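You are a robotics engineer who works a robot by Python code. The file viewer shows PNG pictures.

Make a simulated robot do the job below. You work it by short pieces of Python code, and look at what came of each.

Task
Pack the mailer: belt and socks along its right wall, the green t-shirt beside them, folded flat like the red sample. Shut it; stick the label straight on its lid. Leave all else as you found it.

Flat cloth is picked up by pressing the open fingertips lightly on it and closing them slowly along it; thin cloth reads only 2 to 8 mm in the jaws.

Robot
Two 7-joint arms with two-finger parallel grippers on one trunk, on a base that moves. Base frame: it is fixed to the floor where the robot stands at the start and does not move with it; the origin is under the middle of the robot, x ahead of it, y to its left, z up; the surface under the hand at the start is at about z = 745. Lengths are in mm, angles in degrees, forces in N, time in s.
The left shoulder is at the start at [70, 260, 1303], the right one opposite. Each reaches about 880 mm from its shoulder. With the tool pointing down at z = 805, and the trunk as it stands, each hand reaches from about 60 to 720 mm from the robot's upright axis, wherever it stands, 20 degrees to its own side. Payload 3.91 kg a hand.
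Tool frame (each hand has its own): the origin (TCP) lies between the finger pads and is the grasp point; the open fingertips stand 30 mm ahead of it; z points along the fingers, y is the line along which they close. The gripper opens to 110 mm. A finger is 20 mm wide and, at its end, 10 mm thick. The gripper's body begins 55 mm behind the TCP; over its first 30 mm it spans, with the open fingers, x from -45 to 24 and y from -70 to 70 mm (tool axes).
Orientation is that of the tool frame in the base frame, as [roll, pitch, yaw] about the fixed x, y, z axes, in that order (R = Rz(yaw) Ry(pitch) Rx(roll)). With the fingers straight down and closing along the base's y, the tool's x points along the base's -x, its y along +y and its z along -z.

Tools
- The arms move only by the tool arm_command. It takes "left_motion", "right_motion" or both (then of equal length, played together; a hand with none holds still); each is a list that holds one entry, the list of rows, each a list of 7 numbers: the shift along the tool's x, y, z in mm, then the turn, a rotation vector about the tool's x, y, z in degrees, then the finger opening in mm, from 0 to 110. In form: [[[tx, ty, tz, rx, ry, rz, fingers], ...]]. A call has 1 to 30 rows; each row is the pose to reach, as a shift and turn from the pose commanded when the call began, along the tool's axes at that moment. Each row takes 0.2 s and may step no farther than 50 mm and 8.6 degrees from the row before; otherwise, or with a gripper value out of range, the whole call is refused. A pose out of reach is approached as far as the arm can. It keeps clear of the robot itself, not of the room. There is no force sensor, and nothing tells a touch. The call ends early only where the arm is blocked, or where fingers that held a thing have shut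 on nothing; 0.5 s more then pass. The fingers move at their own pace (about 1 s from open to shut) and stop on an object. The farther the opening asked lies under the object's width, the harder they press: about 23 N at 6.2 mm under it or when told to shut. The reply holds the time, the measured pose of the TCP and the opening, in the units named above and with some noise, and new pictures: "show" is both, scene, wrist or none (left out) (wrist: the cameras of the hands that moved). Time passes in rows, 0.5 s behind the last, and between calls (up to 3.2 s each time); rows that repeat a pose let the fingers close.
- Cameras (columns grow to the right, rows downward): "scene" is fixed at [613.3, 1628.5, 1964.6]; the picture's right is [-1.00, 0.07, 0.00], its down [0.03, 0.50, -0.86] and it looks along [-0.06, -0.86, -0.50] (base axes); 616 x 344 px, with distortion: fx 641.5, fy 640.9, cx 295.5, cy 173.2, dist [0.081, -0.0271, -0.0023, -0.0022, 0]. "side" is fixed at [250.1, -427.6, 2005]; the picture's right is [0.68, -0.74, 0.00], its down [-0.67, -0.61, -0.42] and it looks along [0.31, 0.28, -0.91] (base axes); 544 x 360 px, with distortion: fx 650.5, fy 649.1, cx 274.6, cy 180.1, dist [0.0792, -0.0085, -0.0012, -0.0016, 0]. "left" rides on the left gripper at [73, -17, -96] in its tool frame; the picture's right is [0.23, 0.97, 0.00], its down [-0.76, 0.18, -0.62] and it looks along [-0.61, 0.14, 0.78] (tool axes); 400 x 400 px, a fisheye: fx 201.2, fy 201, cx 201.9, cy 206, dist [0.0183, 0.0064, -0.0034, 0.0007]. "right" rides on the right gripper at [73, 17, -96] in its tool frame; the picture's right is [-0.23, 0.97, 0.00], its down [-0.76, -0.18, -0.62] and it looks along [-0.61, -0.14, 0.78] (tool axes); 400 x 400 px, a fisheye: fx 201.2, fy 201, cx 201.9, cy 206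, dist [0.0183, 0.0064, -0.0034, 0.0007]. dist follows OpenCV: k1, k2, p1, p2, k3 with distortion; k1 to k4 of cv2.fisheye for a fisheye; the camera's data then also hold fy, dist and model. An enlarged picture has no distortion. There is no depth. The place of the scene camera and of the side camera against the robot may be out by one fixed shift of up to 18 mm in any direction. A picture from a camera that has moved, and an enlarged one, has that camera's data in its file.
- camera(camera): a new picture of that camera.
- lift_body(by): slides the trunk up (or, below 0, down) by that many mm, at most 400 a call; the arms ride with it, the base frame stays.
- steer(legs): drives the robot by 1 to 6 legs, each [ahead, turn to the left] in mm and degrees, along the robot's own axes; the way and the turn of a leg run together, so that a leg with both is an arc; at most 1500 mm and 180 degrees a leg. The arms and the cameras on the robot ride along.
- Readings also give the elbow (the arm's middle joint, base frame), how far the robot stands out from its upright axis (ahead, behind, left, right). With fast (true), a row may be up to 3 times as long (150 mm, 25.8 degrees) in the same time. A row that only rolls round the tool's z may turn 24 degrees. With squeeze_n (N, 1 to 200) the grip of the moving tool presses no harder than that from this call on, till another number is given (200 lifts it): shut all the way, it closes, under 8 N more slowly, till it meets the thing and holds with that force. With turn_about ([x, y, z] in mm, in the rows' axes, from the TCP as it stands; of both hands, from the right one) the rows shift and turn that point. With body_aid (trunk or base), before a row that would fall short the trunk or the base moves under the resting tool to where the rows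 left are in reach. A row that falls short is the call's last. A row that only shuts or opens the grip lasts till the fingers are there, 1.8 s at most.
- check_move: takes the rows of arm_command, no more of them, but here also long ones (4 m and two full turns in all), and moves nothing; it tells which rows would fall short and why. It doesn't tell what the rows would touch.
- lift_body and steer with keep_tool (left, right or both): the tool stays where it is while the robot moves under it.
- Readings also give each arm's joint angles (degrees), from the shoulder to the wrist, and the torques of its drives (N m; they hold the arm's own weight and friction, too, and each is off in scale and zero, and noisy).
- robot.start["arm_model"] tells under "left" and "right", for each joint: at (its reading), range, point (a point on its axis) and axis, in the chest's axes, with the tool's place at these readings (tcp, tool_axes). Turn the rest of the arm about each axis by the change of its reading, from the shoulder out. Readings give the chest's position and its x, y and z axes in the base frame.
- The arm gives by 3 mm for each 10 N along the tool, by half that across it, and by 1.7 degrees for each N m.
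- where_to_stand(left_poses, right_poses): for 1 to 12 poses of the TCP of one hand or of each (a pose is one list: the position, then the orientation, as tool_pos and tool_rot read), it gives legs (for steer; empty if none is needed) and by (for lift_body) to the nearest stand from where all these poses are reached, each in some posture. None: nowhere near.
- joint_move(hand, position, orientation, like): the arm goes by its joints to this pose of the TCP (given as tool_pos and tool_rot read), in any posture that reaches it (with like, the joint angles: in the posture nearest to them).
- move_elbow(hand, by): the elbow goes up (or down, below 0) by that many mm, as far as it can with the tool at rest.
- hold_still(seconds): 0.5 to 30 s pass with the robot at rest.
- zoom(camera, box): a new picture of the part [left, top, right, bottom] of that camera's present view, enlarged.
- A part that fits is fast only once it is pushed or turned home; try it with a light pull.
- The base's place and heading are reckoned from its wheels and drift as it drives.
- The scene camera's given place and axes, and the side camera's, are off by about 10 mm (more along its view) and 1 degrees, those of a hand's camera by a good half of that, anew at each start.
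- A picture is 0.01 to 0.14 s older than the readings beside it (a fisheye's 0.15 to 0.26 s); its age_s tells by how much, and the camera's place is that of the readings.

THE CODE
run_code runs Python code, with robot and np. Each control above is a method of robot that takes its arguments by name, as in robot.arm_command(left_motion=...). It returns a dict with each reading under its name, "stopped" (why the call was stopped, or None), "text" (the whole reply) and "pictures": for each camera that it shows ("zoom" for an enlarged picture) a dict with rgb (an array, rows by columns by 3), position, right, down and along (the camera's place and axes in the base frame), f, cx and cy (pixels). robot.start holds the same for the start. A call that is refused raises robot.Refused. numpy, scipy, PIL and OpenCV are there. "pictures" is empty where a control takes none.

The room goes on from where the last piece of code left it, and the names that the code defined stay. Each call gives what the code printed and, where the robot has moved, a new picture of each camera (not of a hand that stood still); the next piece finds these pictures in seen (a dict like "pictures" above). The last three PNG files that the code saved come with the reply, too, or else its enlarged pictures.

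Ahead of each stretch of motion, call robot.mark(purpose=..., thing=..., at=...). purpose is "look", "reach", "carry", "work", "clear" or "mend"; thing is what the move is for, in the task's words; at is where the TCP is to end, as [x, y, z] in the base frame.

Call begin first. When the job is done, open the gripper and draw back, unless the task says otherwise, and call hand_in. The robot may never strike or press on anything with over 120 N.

Request:
begin()

```text
The code runs in /workdir/runs/start0.
time: 0.0
left_tool_pos: [520.1, 90.6, 885.2]
left_tool_rot: [180.0, 0.1, -179.9]
left_width: 110.0
left_joint angles: [23.3, -8.6, -18.6, 90.2, -0.7, -115.0, 21.1]
left_joint torques: [18.72, -4.06, -0.32, 11.34, 0.03, 0.02, 0.02]
left_elbow: [245.0, 194.0, 972.0]
right_tool_pos: [381.5, -336.3, 935.3]
right_tool_rot: [-180.0, 0.0, 179.7]
right_width: 110.0
right_joint angles: [81.2, 54.5, -102.4, 126.2, -77.0, -15.6, 160.7]
right_joint torques: [15.38, 1.69, 5.2, 1.84, 0.07, 0.02, 0.0]
right_elbow: [310.0, -551.0, 1259.0]
trunk travel left (down, up): [-813.0, 127.0]
robot x, y, heading: [0.9, -2.4, -0.2]
stands out: [570.0, 280.0, 320.0, 620.0]
chest position: [0.2, -0.1, 1302.8]
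chest axes: [[1.0, 0.0, -0.0002], [0.0, 1.0, 0.0002], [0.0002, -0.0002, 1.0]]
at 0 s; pictures: scene, right, left, side
```

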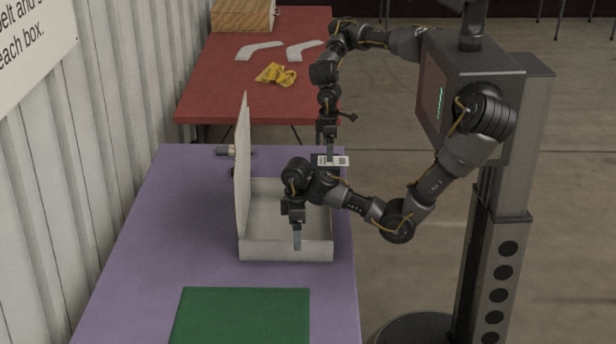

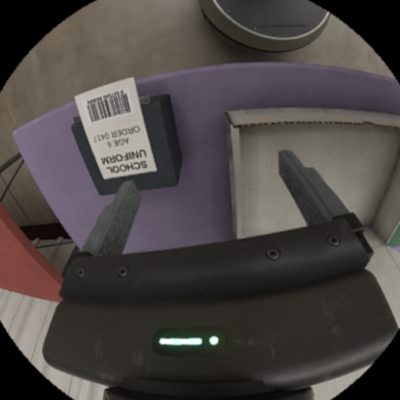

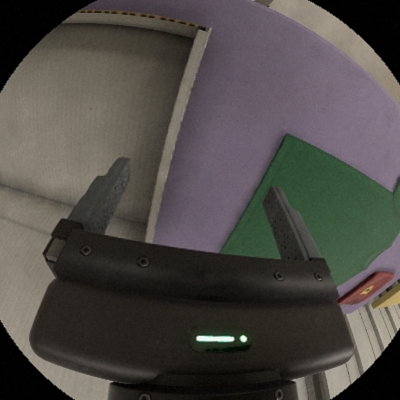

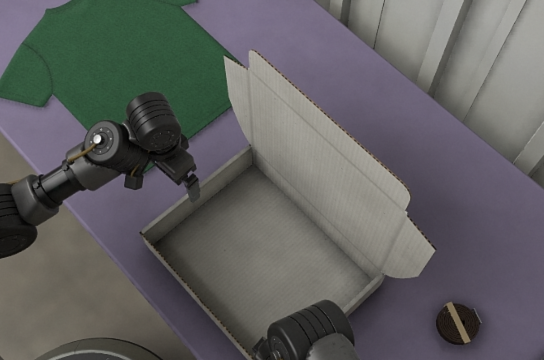

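```python
import json, os
print(robot.start.keys())
print(robot.start['arm_model'])
from PIL import Image
for k,v in robot.start['pictures'].items():
    print(k,{a:b for a,b in v.items() if a!='rgb'})
print(os.getcwd(), os.listdir('.'))
def save(im,name,s=1):
    I=Image.fromarray(im)
    if s!=1: I=I.resize((int(I.width*s),int(I.height*s)),Image.LANCZOS)
    I.save(name)
save(robot.start['pictures']['scene']['rgb'],'a.png',2)
save(robot.start['pictures']['side']['rgb'],'b.png',2)
save(robot.start['pictures']['left']['rgb'],'c.png',2.5)
```

```text
dict_keys(['stopped', 'text', 'time', 'left_tool_pos', 'left_tool_rot', 'left_width', 'left_joint angles', 'left_joint torques', 'left_elbow', 'right_tool_pos', 'right_tool_rot', 'right_width', 'right_joint angles', 'right_joint torques', 'right_elbow', 'trunk travel left (down, up)', 'robot x, y, heading', 'stands out', 'chest position', 'chest axes', 'pictures', 'arm_model'])
{'left': {'at': [23.35, -8.64, -18.57, 90.21, -0.67, -114.95, 21.08], 'range': [[-66.0, 170.0], [-23.0, 147.0], [-147.0, 147.0], [2.0, 144.0], [-84.0, 84.0], [-115.0, 115.0], [-172.0, 172.0]], 'point': [[69.8, 188.0, 0.0], [69.8, 260.4, 0.0], [114.3, 243.3, -103.0], [244.5, 193.7, -330.4], [454.0, 116.1, -260.3], [519.6, 90.9, -227.5], [519.6, 90.9, -282.5]], 'axis': [[0.0, -1.0, 0.0002], [0.918, 0.0001, 0.3965], [-0.392, 0.1503, 0.9076], [-0.3488, -0.9372, 0.0046], [-0.3952, 0.1515, 0.906], [-0.3588, -0.9334, -0.0004], [-0.0015, 0.0002, 1.0]], 'slides': [False, False, False, False, False, False, False], 'tcp': [519.8, 90.9, -417.5], 'tool_axes': [[-1.0, -0.0009, -0.0015], [-0.0009, 1.0, -0.0002], [0.0015, -0.0002, -1.0]]}, 'right': {'at': [81.21, 54.53, -102.42, 126.17, -76.96, -15.59, 160.68], 'range': [[-66.0, 170.0], [-23.0, 147.0], [-147.0, 147.0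], [2.0, 144.0], [-84.0, 84.0], [-115.0, 115.0], [-172.0, 172.0]], 'point': [[69.8, -187.6, 0.1], [69.8, -259.9, 0.1], [134.9, -352.4, -9.9], [310.1, -550.5, -43.7], [400.9, -342.9, -102.5], [381.2, -335.9, -177.2], [381.3, -335.9, -232.2]], 'axis': [[0.0, -1.0, 0.0002], [-0.1527, -0.0002, -0.9883], [0.5735, -0.8144, -0.0885], [0.3222, 0.125, 0.9384], [0.9075, -0.3231, -0.2686], [0.3354, 0.9421, -0.0001], [0.0001, -0.0002, -1.0]], 'slides': [False, False, False, False, False, False, False], 'tcp': [381.3, -335.9, -367.2], 'tool_axes': [[-1.0, 0.0048, -0.0001], [0.0048, 1.0, -0.0002], [0.0001, -0.0002, -1.0]]}}
scene {'position': array([ 613.3, 1628.5, 1964.6]), 'right': array([-0.9977,  0.0684,  0.    ]), 'down': array([ 0.0343,  0.5007, -0.8649]), 'along': array([-0.0591, -0.8629, -0.5019]), 'f': 641.5, 'cx': 295.5, 'cy': 173.2, 'fy': 640.9, 'dist': array([ 0.081 , -0.0271, -0.0023, -0.0022,  0.    ]), 'model': 'radial', 'age_s': 0.06}
right {'position': array([ 309.3, -319.3, 1031.1]), 'right': array([0.2325, 0.9726, 0.0011]), 'down': array([ 0.7608, -0.1826,  0.6228]), 'along': array([ 0.6059, -0.144 , -0.7823]), 'f': 201.2, 'cx': 201.9, 'cy': 206.0, 'fy': 201.0, 'dist': array([ 0.0183,  0.0064, -0.0034,  0.0007]), 'model': 'fisheye', 'age_s': 0.212}
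left {'position': array([447.7,  74.2, 980.7]), 'right': array([-0.2274,  0.9738,  0.0012]), 'down': array([0.7609, 0.1769, 0.6243]), 'along': array([ 0.6078,  0.1429, -0.7811]), 'f': 201.2, 'cx': 201.9, 'cy': 206.0, 'fy': 201.0, 'dist': array([ 0.0183,  0.0064, -0.0034,  0.0007]), 'model': 'fisheye', 'age_s': 0.202}
side {'position': array([ 250.1, -427.6, 2005. ]), 'right': array([ 0.6755, -0.7373,  0.    ]), 'down': array([-0.669 , -0.613 , -0.4203]), 'along': array([ 0.3099,  0.284 , -0.9074]), 'f': 650.5, 'cx': 274.6, 'cy': 180.1, 'fy': 649.1, 'dist': array([ 0.0792, -0.0085, -0.0012, -0.0016,  0.    ]), 'model': 'radial', 'age_s': 0.099}
/workdir/runs/start0 ['now.json', '.link', '.new', '.mark', '.shown', 'printed.txt', 'pics']
at 0 s; pictures: a.png, b.png, c.png
```

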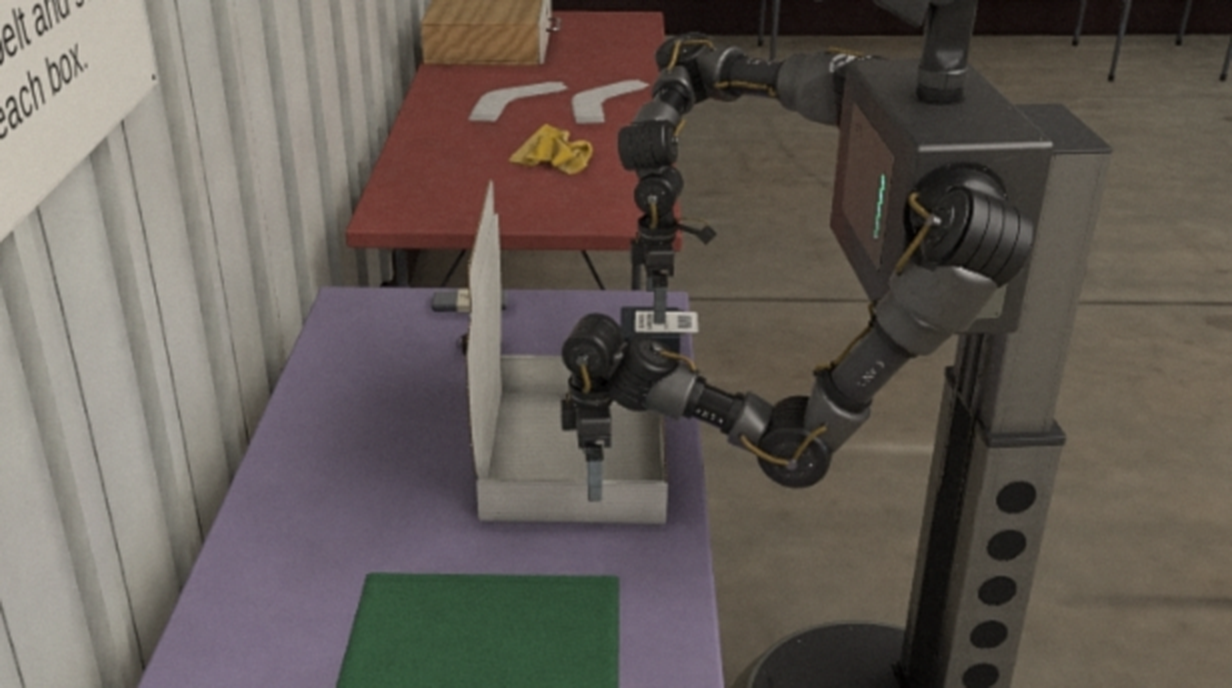

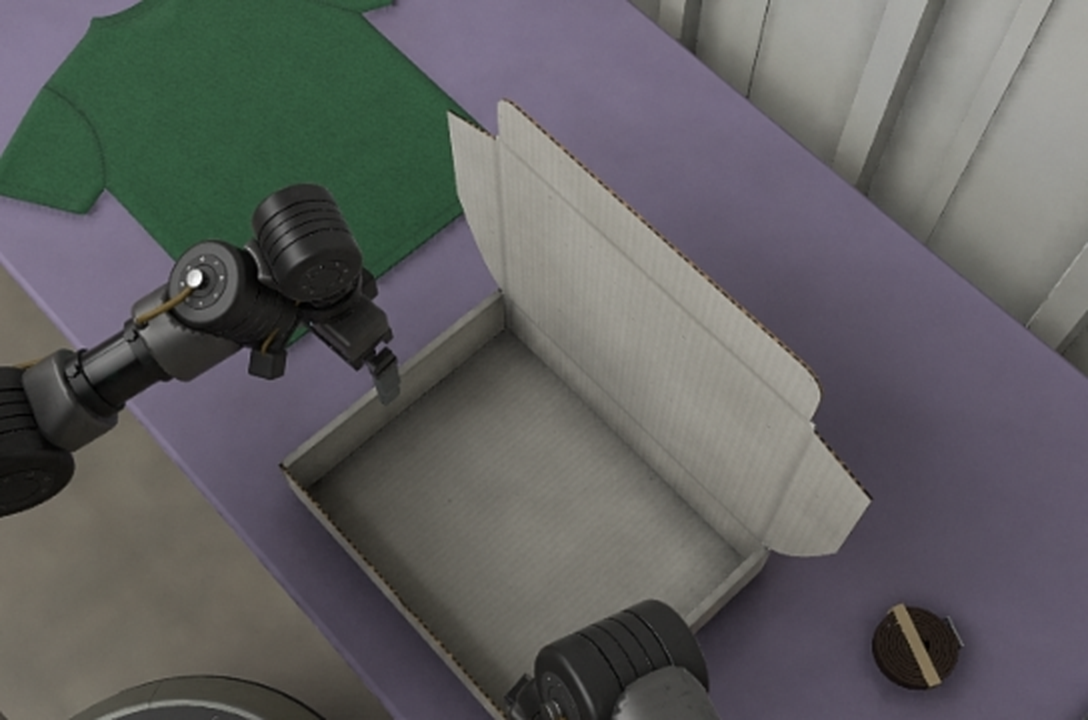

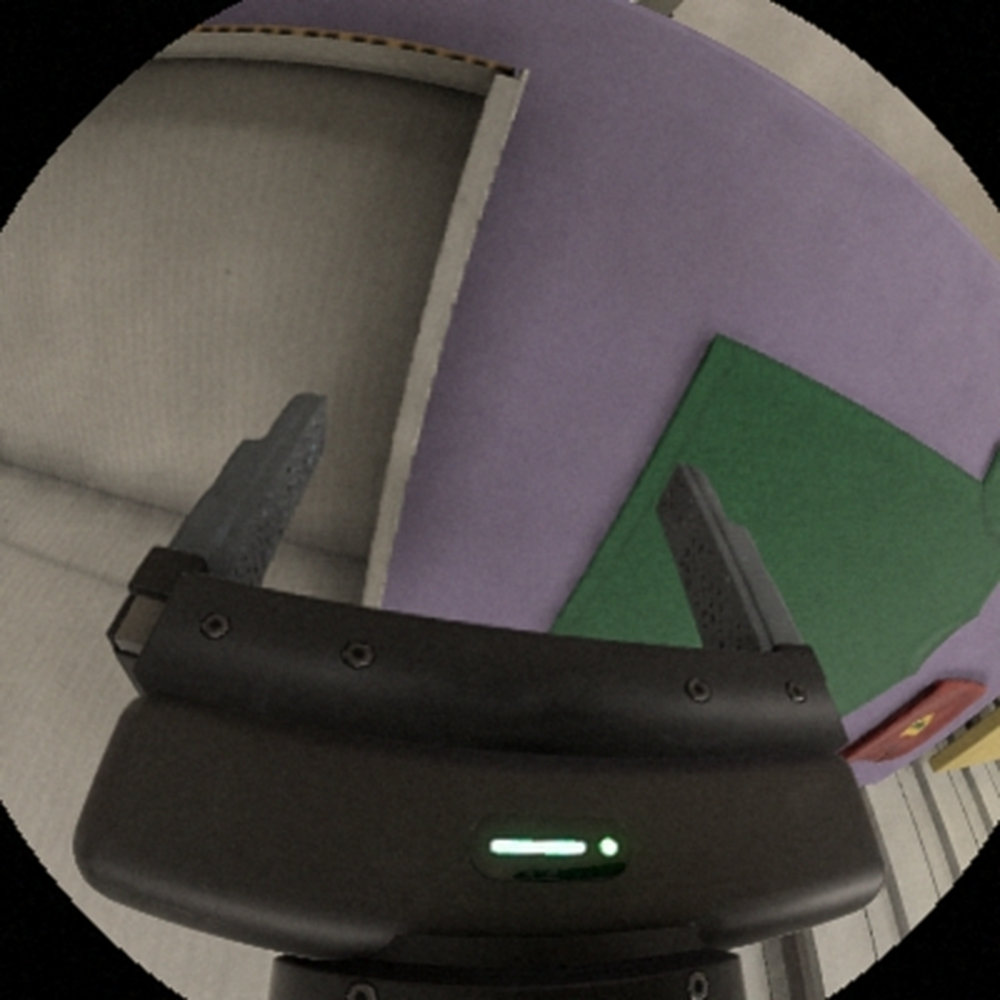

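```python
import cv2
def Z(cam,box,name=None):
    r=robot.zoom(camera=cam,box=box)
    p=r['pictures']['zoom']
    if name: Image.fromarray(p['rgb']).save(name)
    return p
p1=Z('scene',[190,130,370,230],'a.png')
p2=Z('left',[310,230,400,330],'b.png')
p3=Z('side',[0,0,272,180],'c.png')
print(p1['rgb'].shape,{a:b for a,b in p1.items() if a!='rgb'})
```

```text
(346, 616, 3) {'position': array([ 613.3, 1628.5, 1964.6]), 'right': array([-0.9977,  0.0684,  0.    ]), 'down': array([ 0.0343,  0.5007, -0.8649]), 'along': array([-0.0591, -0.8629, -0.5019]), 'f': 2199.3, 'cx': 360.5, 'cy': 149.7, 'age_s': 0.06}
at 0 s; pictures: a.png, b.png, c.png
```

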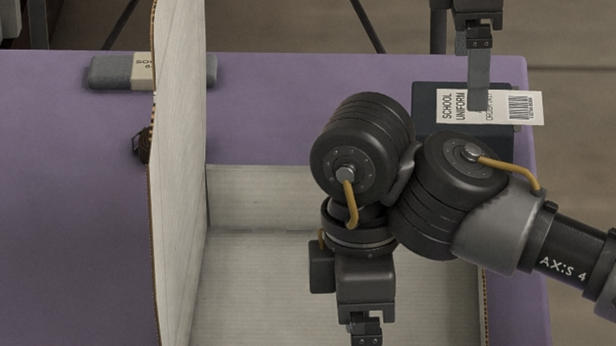

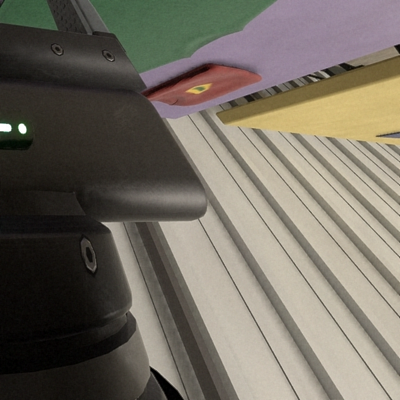

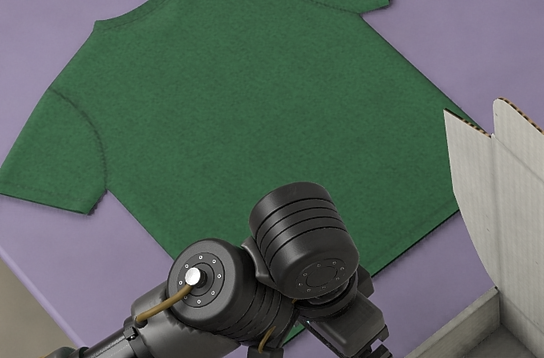

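```python
from scipy.spatial.transform import Rotation as Rot
np.set_printoptions(precision=1,suppress=True,linewidth=160)
def ray(p,u,v):
    f=p['f']; fy=p.get('fy',f)
    K=np.array([[f,0,p['cx']],[0,fy,p['cy']],[0,0,1.]])
    if p.get('model')=='fisheye':
        x=(u-p['cx'])/f; y=(v-p['cy'])/fy
        td=np.hypot(x,y); k=p['dist']; t=td
        for i in range(30):
            g=t*(1+k[0]*t**2+k[1]*t**4+k[2]*t**6+k[3]*t**8)-td
            dg=1+3*k[0]*t**2+5*k[1]*t**4+7*k[2]*t**6+9*k[3]*t**8
            t-=g/dg
        s=np.sin(t)/max(td,1e-9)
        d=np.array([x*s,y*s,np.cos(t)])
    elif p.get('model')=='radial':
        q=cv2.undistortPoints(np.array([[[u,v]]],float),K,np.array(p['dist'],float))[0,0]
        d=np.array([q[0],q[1],1])
    else:
        d=np.array([(u-p['cx'])/f,(v-p['cy'])/fy,1])
    w=d[0]*np.array(p['right'])+d[1]*np.array(p['down'])+d[2]*np.array(p['along'])
    return np.array(p['position'],float),w/np.linalg.norm(w)
def onz(p,u,v,z=745):
    o,d=ray(p,u,v); return o+d*(z-o[2])/d[2]
def onplane(p,u,v,ax,val):
    o,d=ray(p,u,v); return o+d*(val-o[ax])/d[ax]
def proj(p,P):
    P=np.atleast_2d(np.array(P,float))-np.array(p['position'])
    c=np.stack([P@np.array(p['right']),P@np.array(p['down']),P@np.array(p['along'])],1)
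    f=p['f']; fy=p.get('fy',f)
    if p.get('model')=='fisheye':
        r=np.hypot(c[:,0],c[:,1]); t=np.arctan2(r,c[:,2]); k=p['dist']
        td=t*(1+k[0]*t**2+k[1]*t**4+k[2]*t**6+k[3]*t**8)
        x=c[:,0]*td/np.maximum(r,1e-9); y=c[:,1]*td/np.maximum(r,1e-9)
    else:
        x=c[:,0]/c[:,2]; y=c[:,1]/c[:,2]
        if p.get('model')=='radial':
            k1,k2,p1,p2,k3=p['dist']; r2=x*x+y*y; g=1+k1*r2+k2*r2**2+k3*r2**3
            x,y=x*g+2*p1*x*y+p2*(r2+2*x*x), y*g+p1*(r2+2*y*y)+2*p2*x*y
    return np.stack([x*f+p['cx'],y*fy+p['cy']],1)
def tri(*obs):
    A=np.zeros((3,3));b=np.zeros(3);R=[]
    for p,u,v in obs:
        o,d=ray(p,u,v); M=np.eye(3)-np.outer(d,d); A+=M;b+=M@o;R.append((o,M))
    X=np.linalg.solve(A,b)
    return X,[round(float(np.linalg.norm(M@(X-o))),1) for o,M in R]
def ortho(p,x0,x1,y0,y1,z=745,s=1.0,name=None,grid=50):
    # image up = +x, left = +y
    xs=np.arange(x1,x0,-1/s); ys=np.arange(y1,y0,-1/s)
    X,Y=np.meshgrid(xs,ys,indexing='ij')
    uv=proj(p,np.stack([X.ravel(),Y.ravel(),np.full(X.size,z)],1)).reshape(X.shape+(2,)).astype(np.float32)
    im=cv2.remap(np.ascontiguousarray(p['rgb']),uv[...,0],uv[...,1],cv2.INTER_CUBIC)
    if grid:
        ov=im.copy()
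        for x in np.arange(np.ceil(x0/grid)*grid,x1,grid):
            r=int(round((x1-x)*s)); cv2.line(ov,(0,r),(im.shape[1],r),(255,255,0),1); cv2.putText(im,str(int(x)),(2,r-2),0,0.4,(255,255,255),1);cv2.putText(ov,str(int(x)),(2,r-2),0,0.4,(255,255,255),1)
        for y in np.arange(np.ceil(y0/grid)*grid,y1,grid):
            c=int(round((y1-y)*s)); cv2.line(ov,(c,0),(c,im.shape[0]),(255,255,0),1); cv2.putText(im,str(int(y)),(c+2,12),0,0.4,(255,255,255),1);cv2.putText(ov,str(int(y)),(c+2,12),0,0.4,(255,255,255),1)
        im=cv2.addWeighted(im,0.7,ov,0.3,0)
    if name: Image.fromarray(im).save(name)
    return im
S0=robot.start['pictures']
_=ortho(S0['side'],250,1100,-600,900,name='a.png',s=0.9)
_=ortho(S0['scene'],250,1100,-650,900,name='b.png',s=0.9)
_=ortho(S0['left'],250,1100,-300,1300,name='c.png',s=0.9)
```

```text
at 0 s; pictures: a.png, b.png, c.png
```

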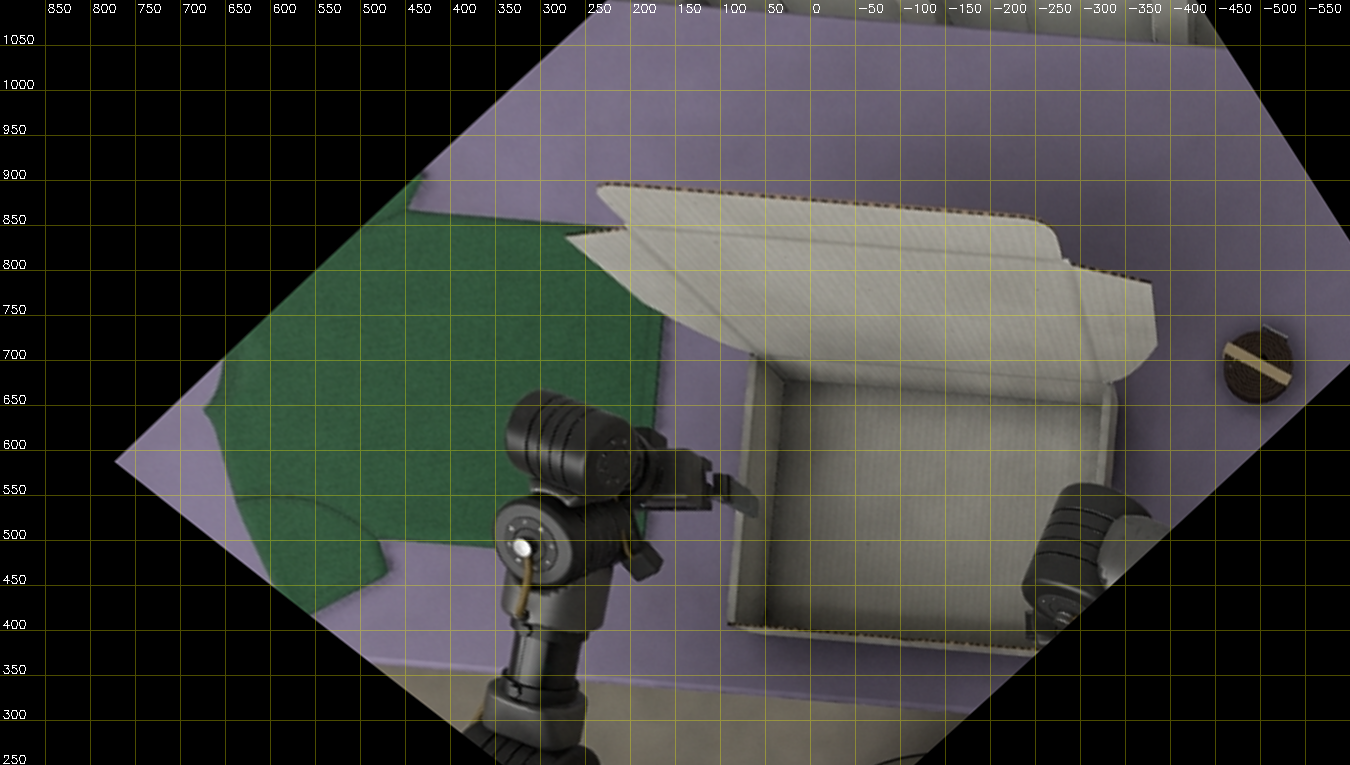

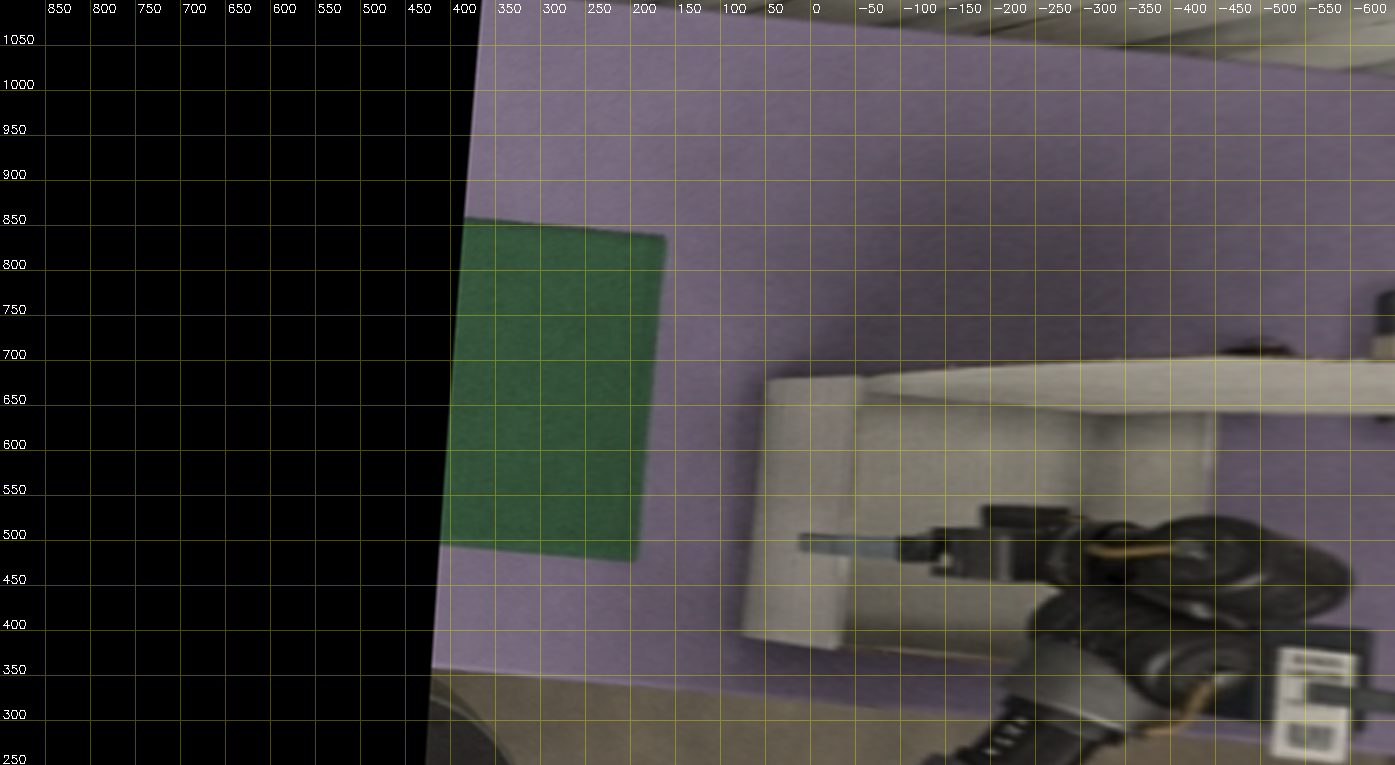

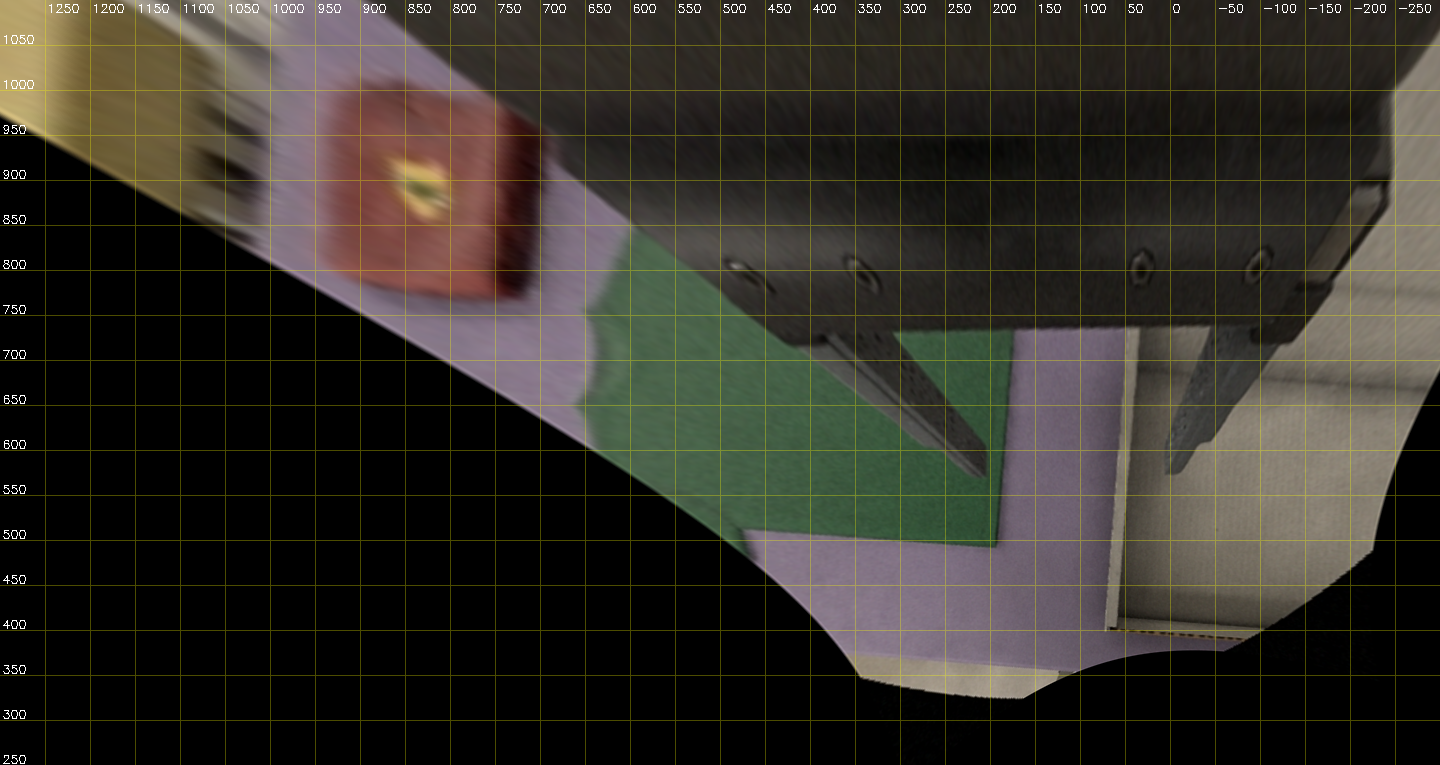

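```python
p1=Z('scene',[0,0,215,120],'a.png')
p2=Z('side',[200,30,470,290],'b.png')
p3=Z('right',[40,50,220,230],'c.png')
```

```text
at 0 s; pictures: a.png, b.png, c.png
```

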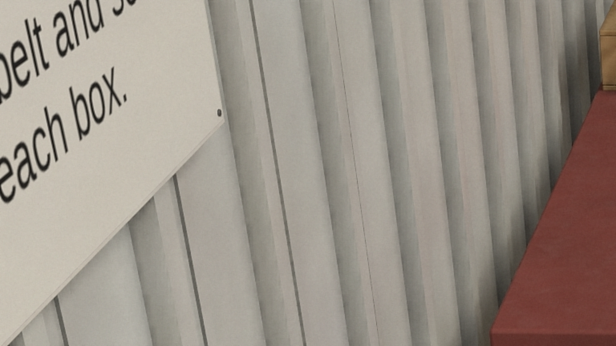

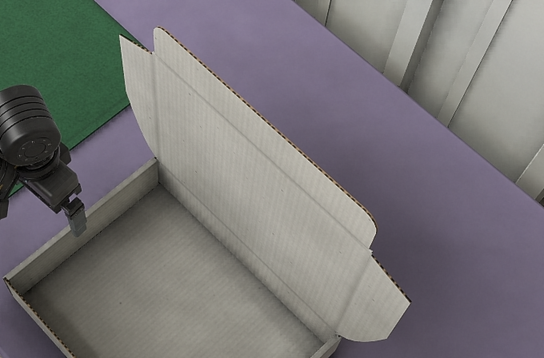

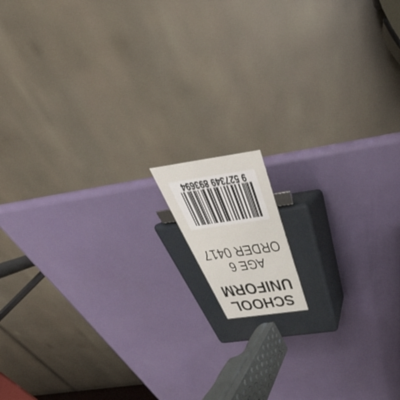

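```python
zA=Z('side',[200,35,330,185],'a.png')
zB=Z('side',[340,170,500,360],'b.png')
zC=Z('scene',[190,80,400,270],'c.png')
for z in (zA,zB,zC): print(z['rgb'].shape,z['f'])
for n,z in zip('abc',(zA,zB,zC)): save(z['rgb'],n+'.png',2)
```

```text
(358, 544, 3) 1558.1
(358, 544, 3) 1230.6
(346, 616, 3) 1170.8
at 0 s; pictures: a.png, b.png, c.png
```

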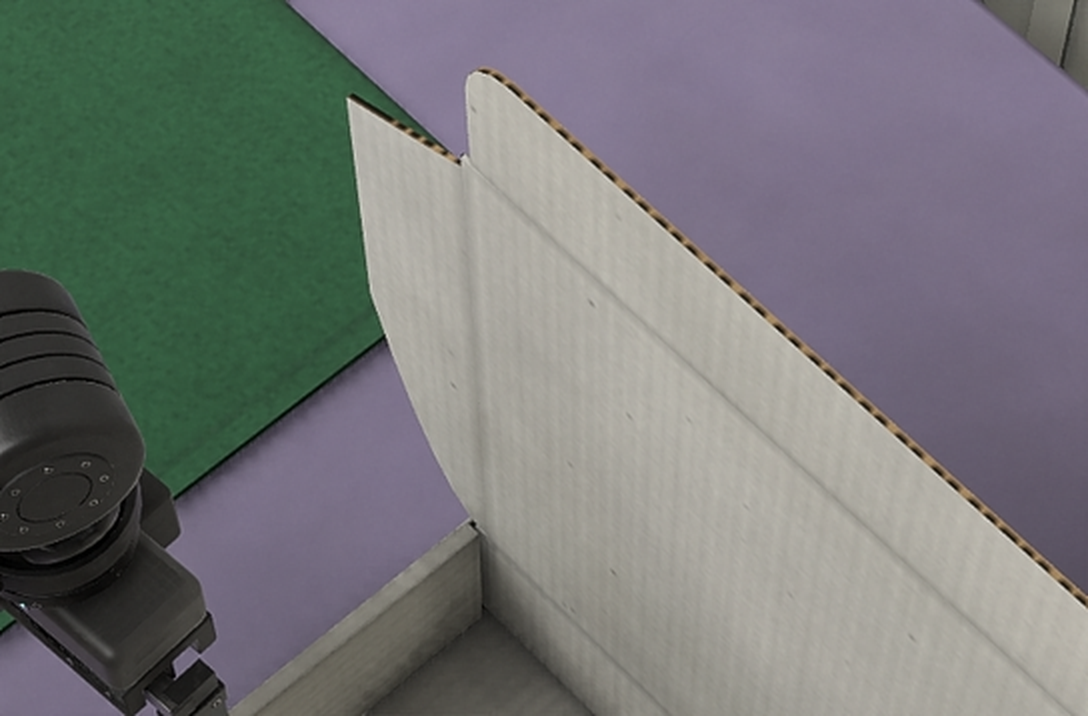

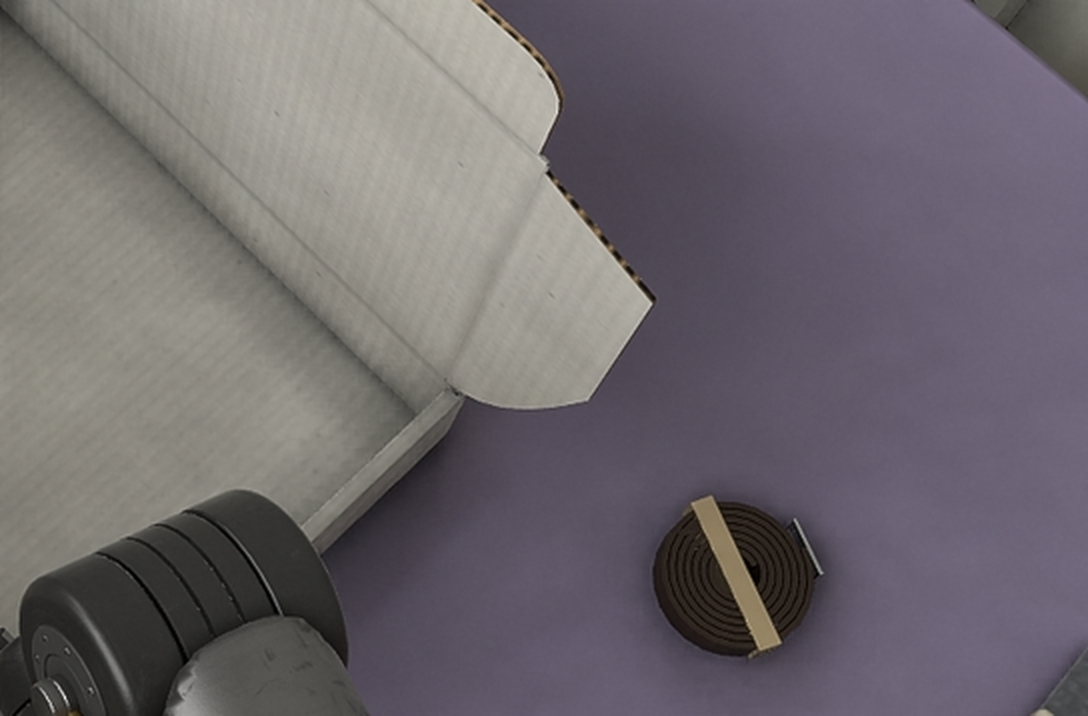

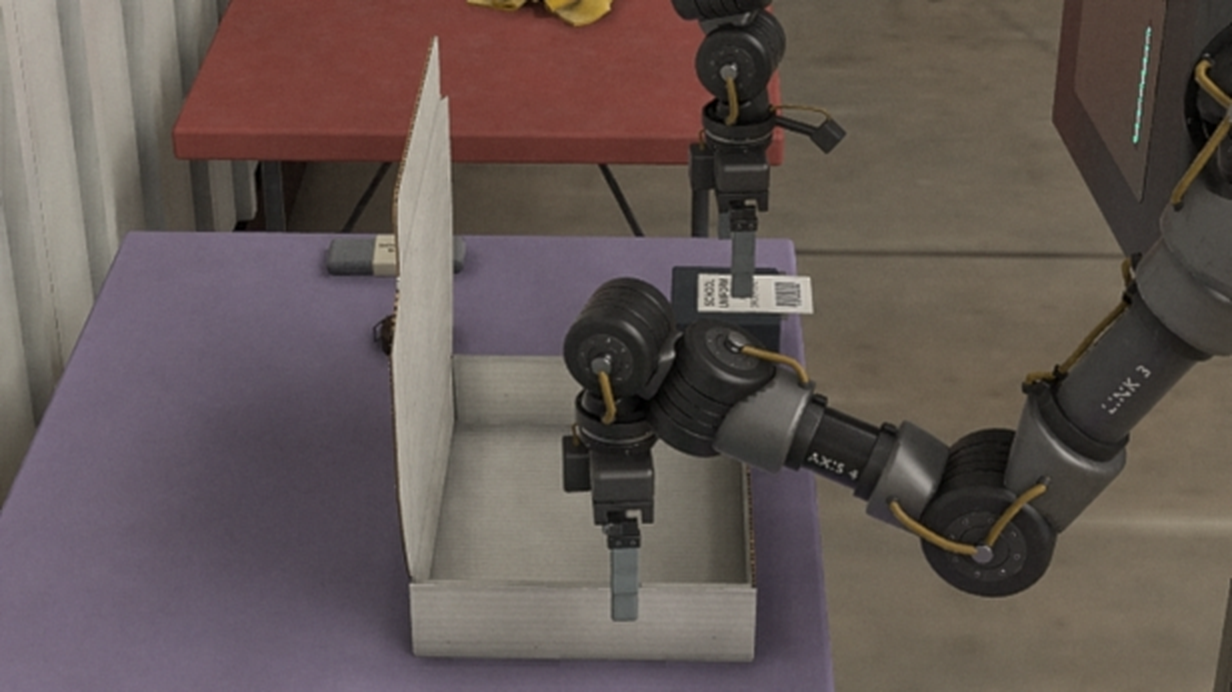

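```python
sc,sd,L0,R0=S0['scene'],S0['side'],S0['left'],S0['right']
h=lambda p,u,v,s=2:(p,(u+.5)/s-.5,(v+.5)/s-.5)
print('BL top',tri(h(zA,473,521),h(zC,411,584)))
print('FL top',tri(h(sd,281,465),h(zC,756,587)), tri(h(sd,281,465),h(L0,528,70,2.5)),tri(h(zC,756,587),h(L0,528,70,2.5)))
print('BR top',tri(h(zB,455,390),h(zC,454,356)))
print('BR floor',tri(h(zB,414,415),h(zC,456,425)))
print('R wing tip',tri(h(zB,654,300),h(zC,447,97)))
print('flap R',tri(h(zB,555,75),h(zC,435,37)))
print('FL bottom',onz(*h(zC,753,661)),'BL bottom',onz(*h(zC,414,656)))
print('hem near',tri(h(sc,619,577),h(L0,718,334,2.5)))
print('belt',onz(*h(zB,738,575),z=775))
print('table corners',onz(*h(zC,129,231)),onz(*h(zC,793,240)))
print('socks',onz(*h(zC,327,250),z=775),onz(*h(zC,465,250),z=775),onz(*h(zC,330,275),z=748),onz(*h(zC,462,275),z=748))
zR=Z('right',[200,80,400,280],'a.png'); save(zR['rgb'],'a.png',2.5)
zR2=Z('right',[50,60,200,210]); save(zR2['rgb'],'b.png',2.5)
zS=Z('scene',[290,130,390,190]); save(zS['rgb'],'c.png',2)
```

```text
BL top (array([679.9,  38.5, 813.3]), [3.4, 3.4])
FL top (array([395. ,  62.6, 812.9]), [3.9, 3.9]) (array([404.7,  74.2, 779.6]), [2.1, 2.1]) (array([403.1,  73.1, 817.7]), [10.8, 10.8])
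BR top (array([ 644.6, -335.1,  813.6]), [7.1, 7.1])
BR floor (array([ 644.4, -322.3,  742.1]), [6.1, 6.1])
R wing tip (array([ 642.5, -389.8, 1063.7]), [7.8, 7.8])
flap R (array([ 649.8, -312.8, 1156.7]), [7.5, 7.5])
FL bottom [393.1  75.2 745. ] BL bottom [677.   48.9 745. ]
hem near (array([483.7, 195.3, 746.5]), [8.5, 8.5])
belt [ 685.6 -497.3  775. ]
table corners [1003.  -750.2  745. ] [ 258.6 -677.3  745. ]
socks [ 774.3 -632.   775. ] [ 625.1 -621.8  775. ] [ 772.5 -624.8  748. ] [ 629.3 -615.   748. ]
at 0 s; pictures: a.png, b.png, c.png
```

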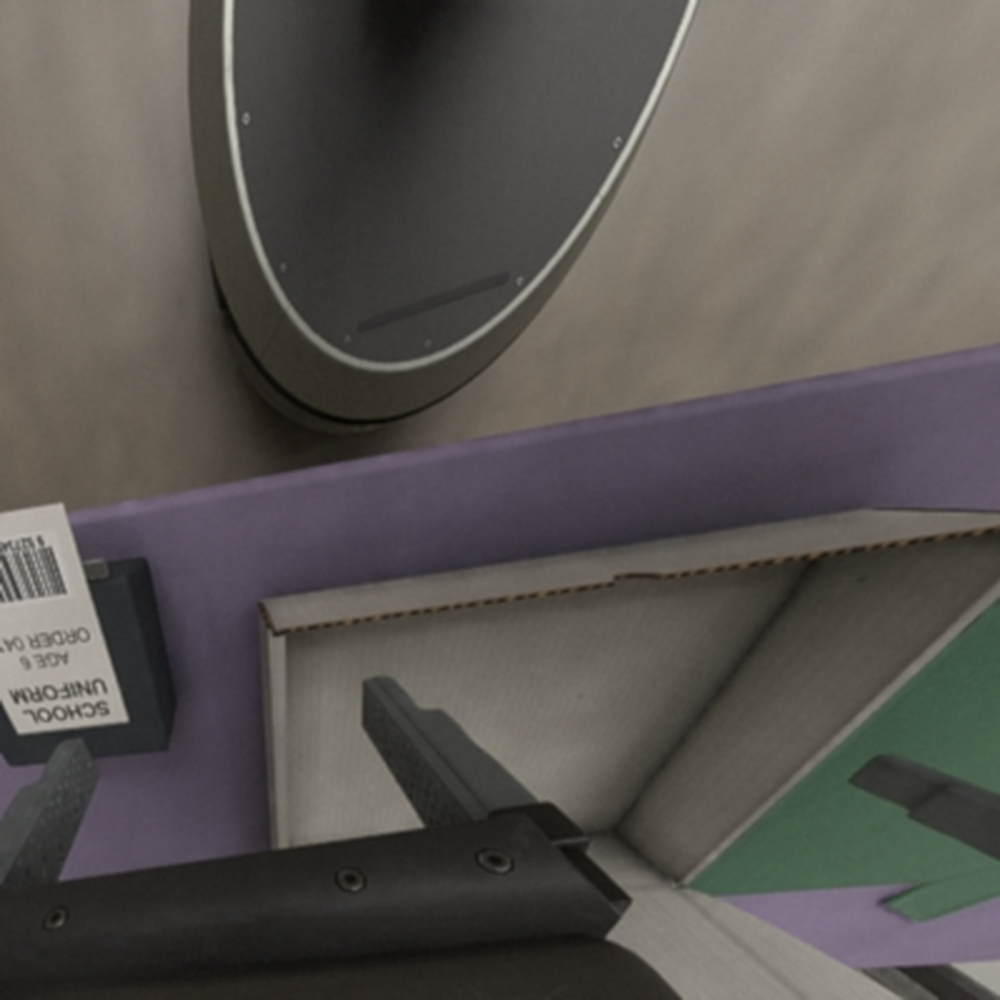

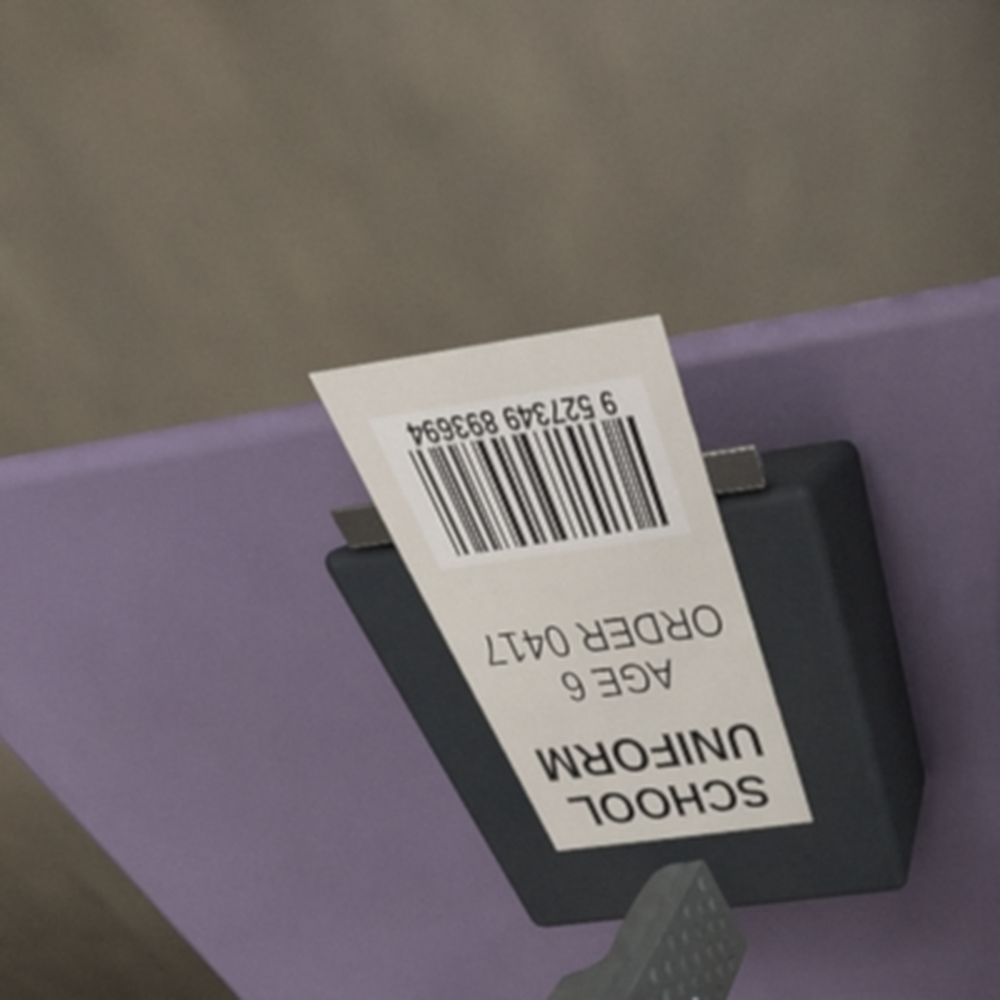

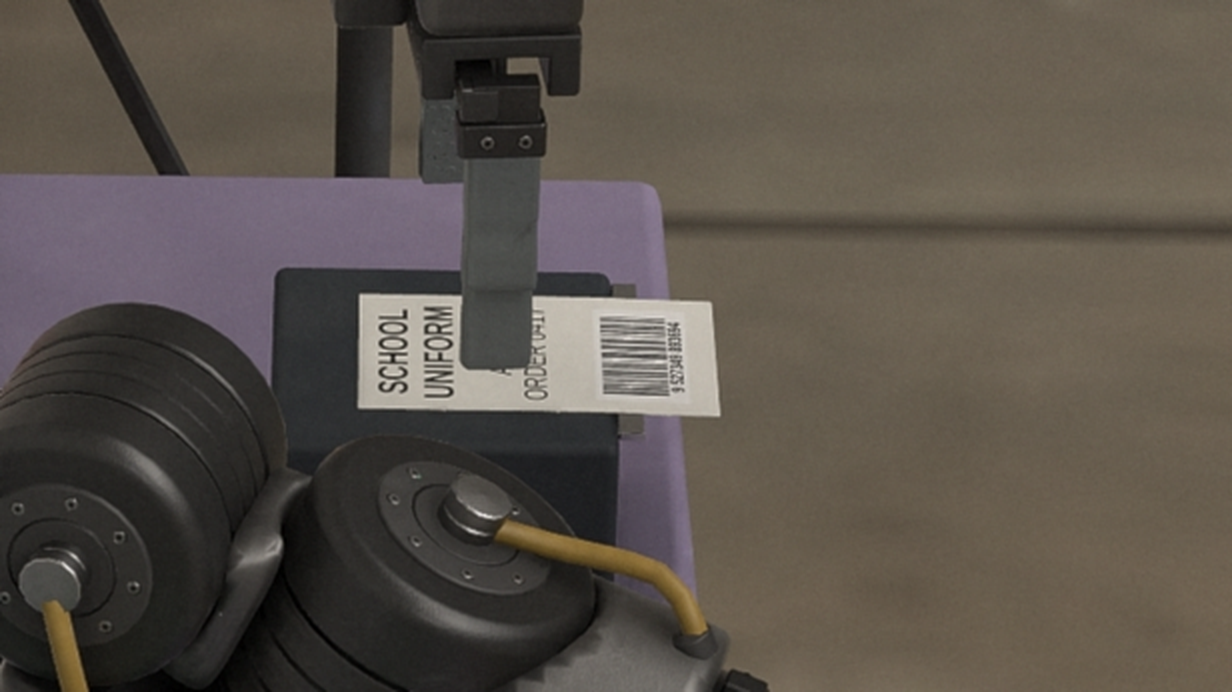

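```python
from scipy.optimize import least_squares
from scipy.spatial.transform import Slerp
AM=robot.start['arm_model']
def rv(a,t):
    a=np.asarray(a,float);a=a/np.linalg.norm(a);K=np.array([[0,-a[2],a[1]],[a[2],0,-a[0]],[-a[1],a[0],0]])
    return np.eye(3)+np.sin(t)*K+(1-np.cos(t))*K@K
def fk(hand,q,pts=False):
    m=AM[hand];R=np.eye(3);t=np.zeros(3);P=[]
    for i in range(7):
        p=np.array(m['point'][i]);P.append(R@p+t)
        Ri=rv(m['axis'][i],np.radians(q[i]-m['at'][i]))
        t=R@(p-Ri@p)+t;R=R@Ri
    pos=R@np.array(m['tcp'])+t;Rt=R@np.array(m['tool_axes']).T
    return (pos,Rt,np.array(P)) if pts else (pos,Rt)
def Rz(a): return rv([0,0,1],np.radians(a))
def Ry(a): return rv([0,1,0],np.radians(a))
def Rx(a): return rv([1,0,0],np.radians(a))
def E(r): return Rot.from_euler('xyz',r,degrees=True).as_matrix()
def toE(R): return Rot.from_matrix(R).as_euler('xyz',degrees=True)
DOWN=np.diag([-1.,1,-1])
def ik(hand,pos,R,stand,q0,w=0.02,margin=3):
    # stand=(x,y,heading,chest z)
    Rc=Rz(stand[2]);c=np.array([stand[0],stand[1],stand[3]])
    pl=Rc.T@(np.array(pos)-c);Rl=Rc.T@R
    rg=np.array(AM[hand]['range']);lo,hi=rg[:,0]+margin,rg[:,1]-margin
    q0=np.clip(q0,lo+.01,hi-.01)
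    def f(q):
        p,Rr=fk(hand,q)
        return np.r_[p-pl,Rot.from_matrix(Rl.T@Rr).as_rotvec()*200,w*(q-q0)]
    s=least_squares(f,q0,bounds=(lo,hi),max_nfev=60)
    e=f(s.x);P=fk(hand,s.x,True)[2]
    return s.x,round(float(np.linalg.norm(e[:6])),1),(Rc@P[3]+c)
qR=np.array(robot.start['right_joint angles']);qL=np.array(robot.start['left_joint angles'])
print(fk('left',qR)); print(fk('left',qR*np.array([1,1,1,1,1,1,-1])))
for hnd in ('left','right'):
    print(hnd,[np.round(a,2).tolist() for a in AM[hnd]['axis']])
    print(fk(hnd,np.zeros(7),True))
TH=-4.6
down=lambda yaw: Rz(yaw)@DOWN
print(robot.where_to_stand(right_poses=[[686,-497,780,*toE(down(-28))],[700,-650,778,*toE(down(TH))],[440,-270,780,*toE(down(-64))],[570,-275,780,*toE(down(TH))]])['text'])
```

```text
(array([ 381.3,  336.2, -367.3]), array([[-1., -0.,  0.],
       [-0.,  1.,  0.],
       [-0.,  0., -1.]]))
(array([ 381.3,  336.2, -367.3]), array([[-0.8, -0.6,  0. ],
       [-0.6,  0.8,  0. ],
       [-0. ,  0. , -1. ]]))
left [[0.0, -1.0, 0.0], [0.92, 0.0, 0.4], [-0.39, 0.15, 0.91], [-0.35, -0.94, 0.0], [-0.4, 0.15, 0.91], [-0.36, -0.93, -0.0], [-0.0, 0.0, 1.0]]
(array([  69.8,  260.2, -878. ]), array([[-1.,  0.,  0.],
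       [ 0.,  1., -0.],
       [-0., -0., -1.]]), array([[  69.8,  188. ,    0. ],
       [  69.8,  260.4,   -0. ],
       [  69.8,  260.3, -113.5],
       [ 100.9,  260.3, -378.4],
       [  69.9,  260.3, -610.5],
       [  69.9,  260.3, -688. ],
       [  69.8,  260.3, -743. ]]))
right [[0.0, -1.0, 0.0], [-0.15, -0.0, -0.99], [0.57, -0.81, -0.09], [0.32, 0.12, 0.94], [0.91, -0.32, -0.27], [0.34, 0.94, -0.0], [0.0, -0.0, -1.0]]
(array([  69.7, -260.1, -877.8]), array([[-1.,  0., -0.],
       [ 0.,  1., -0.],
       [ 0., -0., -1.]]), array([[  69.8, -187.6,    0.1],
       [  69.8, -259.9,    0.1],
       [  69.8, -260. , -113.4],
       [ 100.8, -260. , -378.2],
       [  69.7, -260.1, -610.3],
       [  69.8, -260.1, -687.8],
       [  69.7, -260.1, -742.8]]))
legs: [[0.0, -45.0], [318.2, 0.0], [0.0, 45.0]]
by: 0.0
at 0 s; pictures: scene, side
```

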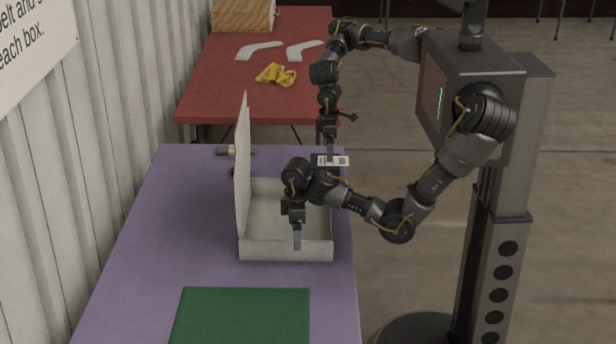

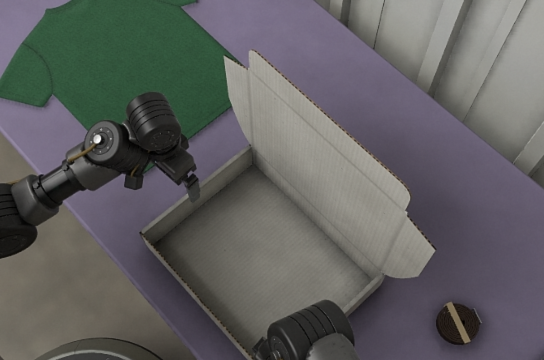

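```python
zc=Z('scene',[400,0,616,344]); save(zc['rgb'],'a.png',2)
for u,v in [(920,148),(1047,145),(1015,330),(905,335)]:
    print(onplane(*h(sc,u,v),1,170))
for st in [(130,-20,-10,1203),(150,-30,-15,1203),(100,-20,-15,1153),(160,0,-4.6,1203)]:
    print(st)
    for nm,p,R in [('belt',[686,-497,780],down(-28)),('belt up',[686,-497,880],down(-28)),('socks',[690,-650,778],down(TH)),('socks up',[690,-650,870],down(TH)),('bp',[440,-270,780],down(-64)),('bp up',[440,-270,890],down(-64)),('sp',[560,-275,780],down(TH))]:
        print('  ',nm,*ik('right',p,R,st,qR))
```

```text
[ 110.   170.  1381.7]
[ -47.4  170.  1380.1]
[ -52.8  170.  1119.4]
[  94.8  170.  1117.7]
(130, -20, -10, 1203)
   belt [  82.2   26.9 -115.6   49.9  -62.7   12.7  135.7] 0.0 [ 468.  -492.1 1142.6]
   belt up [  91.4   31.6 -109.1   59.3  -74.7   10.3  136.9] 0.0 [ 456.3 -517.2 1201.2]
   socks [  77.    23.2 -144.    16.3  -44.9   46.9  106. ] 14.5 [ 465.5 -477.6 1098.7]
   socks up [  87.7   24.3 -144.    21.   -58.5   48.1   97.4] 5.8 [ 475.  -486.3 1163.9]
   bp [  3.9  32.6 -24.4 124.3 -81.  -56.4 169. ] 105.3 [ 169.7 -486.8  880.1]
   bp up [  82.    48.  -144.   141.     7.7  -58.1  169. ] 140.3 [ 363.3 -598.4 1141.3]
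   sp [  76.6   25.1 -102.5  100.3  -74.1  -15.1  158.9] 0.0 [ 469.5 -479.1 1114.4]
(150, -30, -15, 1203)
   belt [  82.3   21.  -115.5   49.9  -63.3   11.9  136.4] 0.0 [ 467.7 -497.8 1141.4]
   belt up [  91.2   25.5 -108.7   59.6  -74.8   10.   138.2] 0.0 [ 456.9 -522.8 1200.9]
   socks [  77.8   17.7 -144.    17.1  -46.4   45.7  105.8] 13.3 [ 465.3 -484.5 1101. ]
   socks up [  88.1   18.6 -144.    21.8  -58.9   47.7   98.3] 4.1 [ 474.4 -493.  1165.9]
   bp [  6.5  29.6 -30.5 124.  -81.  -59.5 169. ] 106.8 [ 168.  -483.3  871.6]
   bp up [  80.4   39.8 -144.   141.    10.7  -62.8  169. ] 141.9 [ 375.2 -595.5 1128.3]
   sp [  76.5   18.7 -102.7   99.1  -75.1  -15.3  159.5] 0.0 [ 470.4 -480.7 1110.6]
(100, -20, -15, 1153)
   belt [  89.5   10.  -142.9   37.7  -50.6   38.9  145.3] 0.1 [ 450.7 -432.2 1125.5]
   belt up [  99.7   12.7 -136.    43.6  -63.7   37.5  138.9] 0.1 [ 443.5 -445.7 1194.2]
   socks [  82.5   16.9 -144.    17.   -46.4   45.1  106.4] 36.4 [ 424.8 -471.9 1080.4]
   socks up [  92.2   17.5 -144.    20.8  -57.3   47.1  100. ] 31.2 [ 429.8 -477.  1142.3]
   bp [ 24.3  35.9 -37.4 118.2 -81.  -39.4 169. ] 128.0 [ 194.6 -528.1  873.7]
   bp up [ 77.5  39.9 -81.  103.1 -81.   12.7 169. ] 170.8 [ 336.8 -579.3 1090.8]
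   sp [  83.    17.1 -101.1   92.1  -77.1   -7.1  154.5] 0.0 [ 433.6 -463.2 1102.1]
(160, 0, -4.6, 1203)
   belt [  80.2   44.2 -107.5   66.5  -64.9    2.9  137.5] 0.0 [ 474.5 -529.3 1144.2]
   belt up [  90.2   48.1 -103.5   74.8  -77.2    3.6  140.5] 0.0 [ 461.9 -547.4 1196.9]
   socks [  82.2   37.5 -144.    33.4  -42.7   40.6  107.5] 0.1 [ 495.2 -504.6 1136.1]
   socks up [  96.    42.4 -140.7   44.3  -56.7   35.   100.6] 0.1 [ 482.1 -527.9 1210.1]
   bp [  67.3   49.4 -144.   141.    13.   -71.8  169. ] 85.2 [ 416.4 -557.5 1079.7]
   bp up [  84.8   65.8 -144.   141.    -5.4  -41.8  169. ] 135.9 [ 349.6 -614.9 1162.8]
   sp [  75.1   36.7 -103.   112.7  -74.   -19.4  164.6] 0.0 [ 500.3 -490.7 1113.7]
at 0 s; pictures: a.png
```

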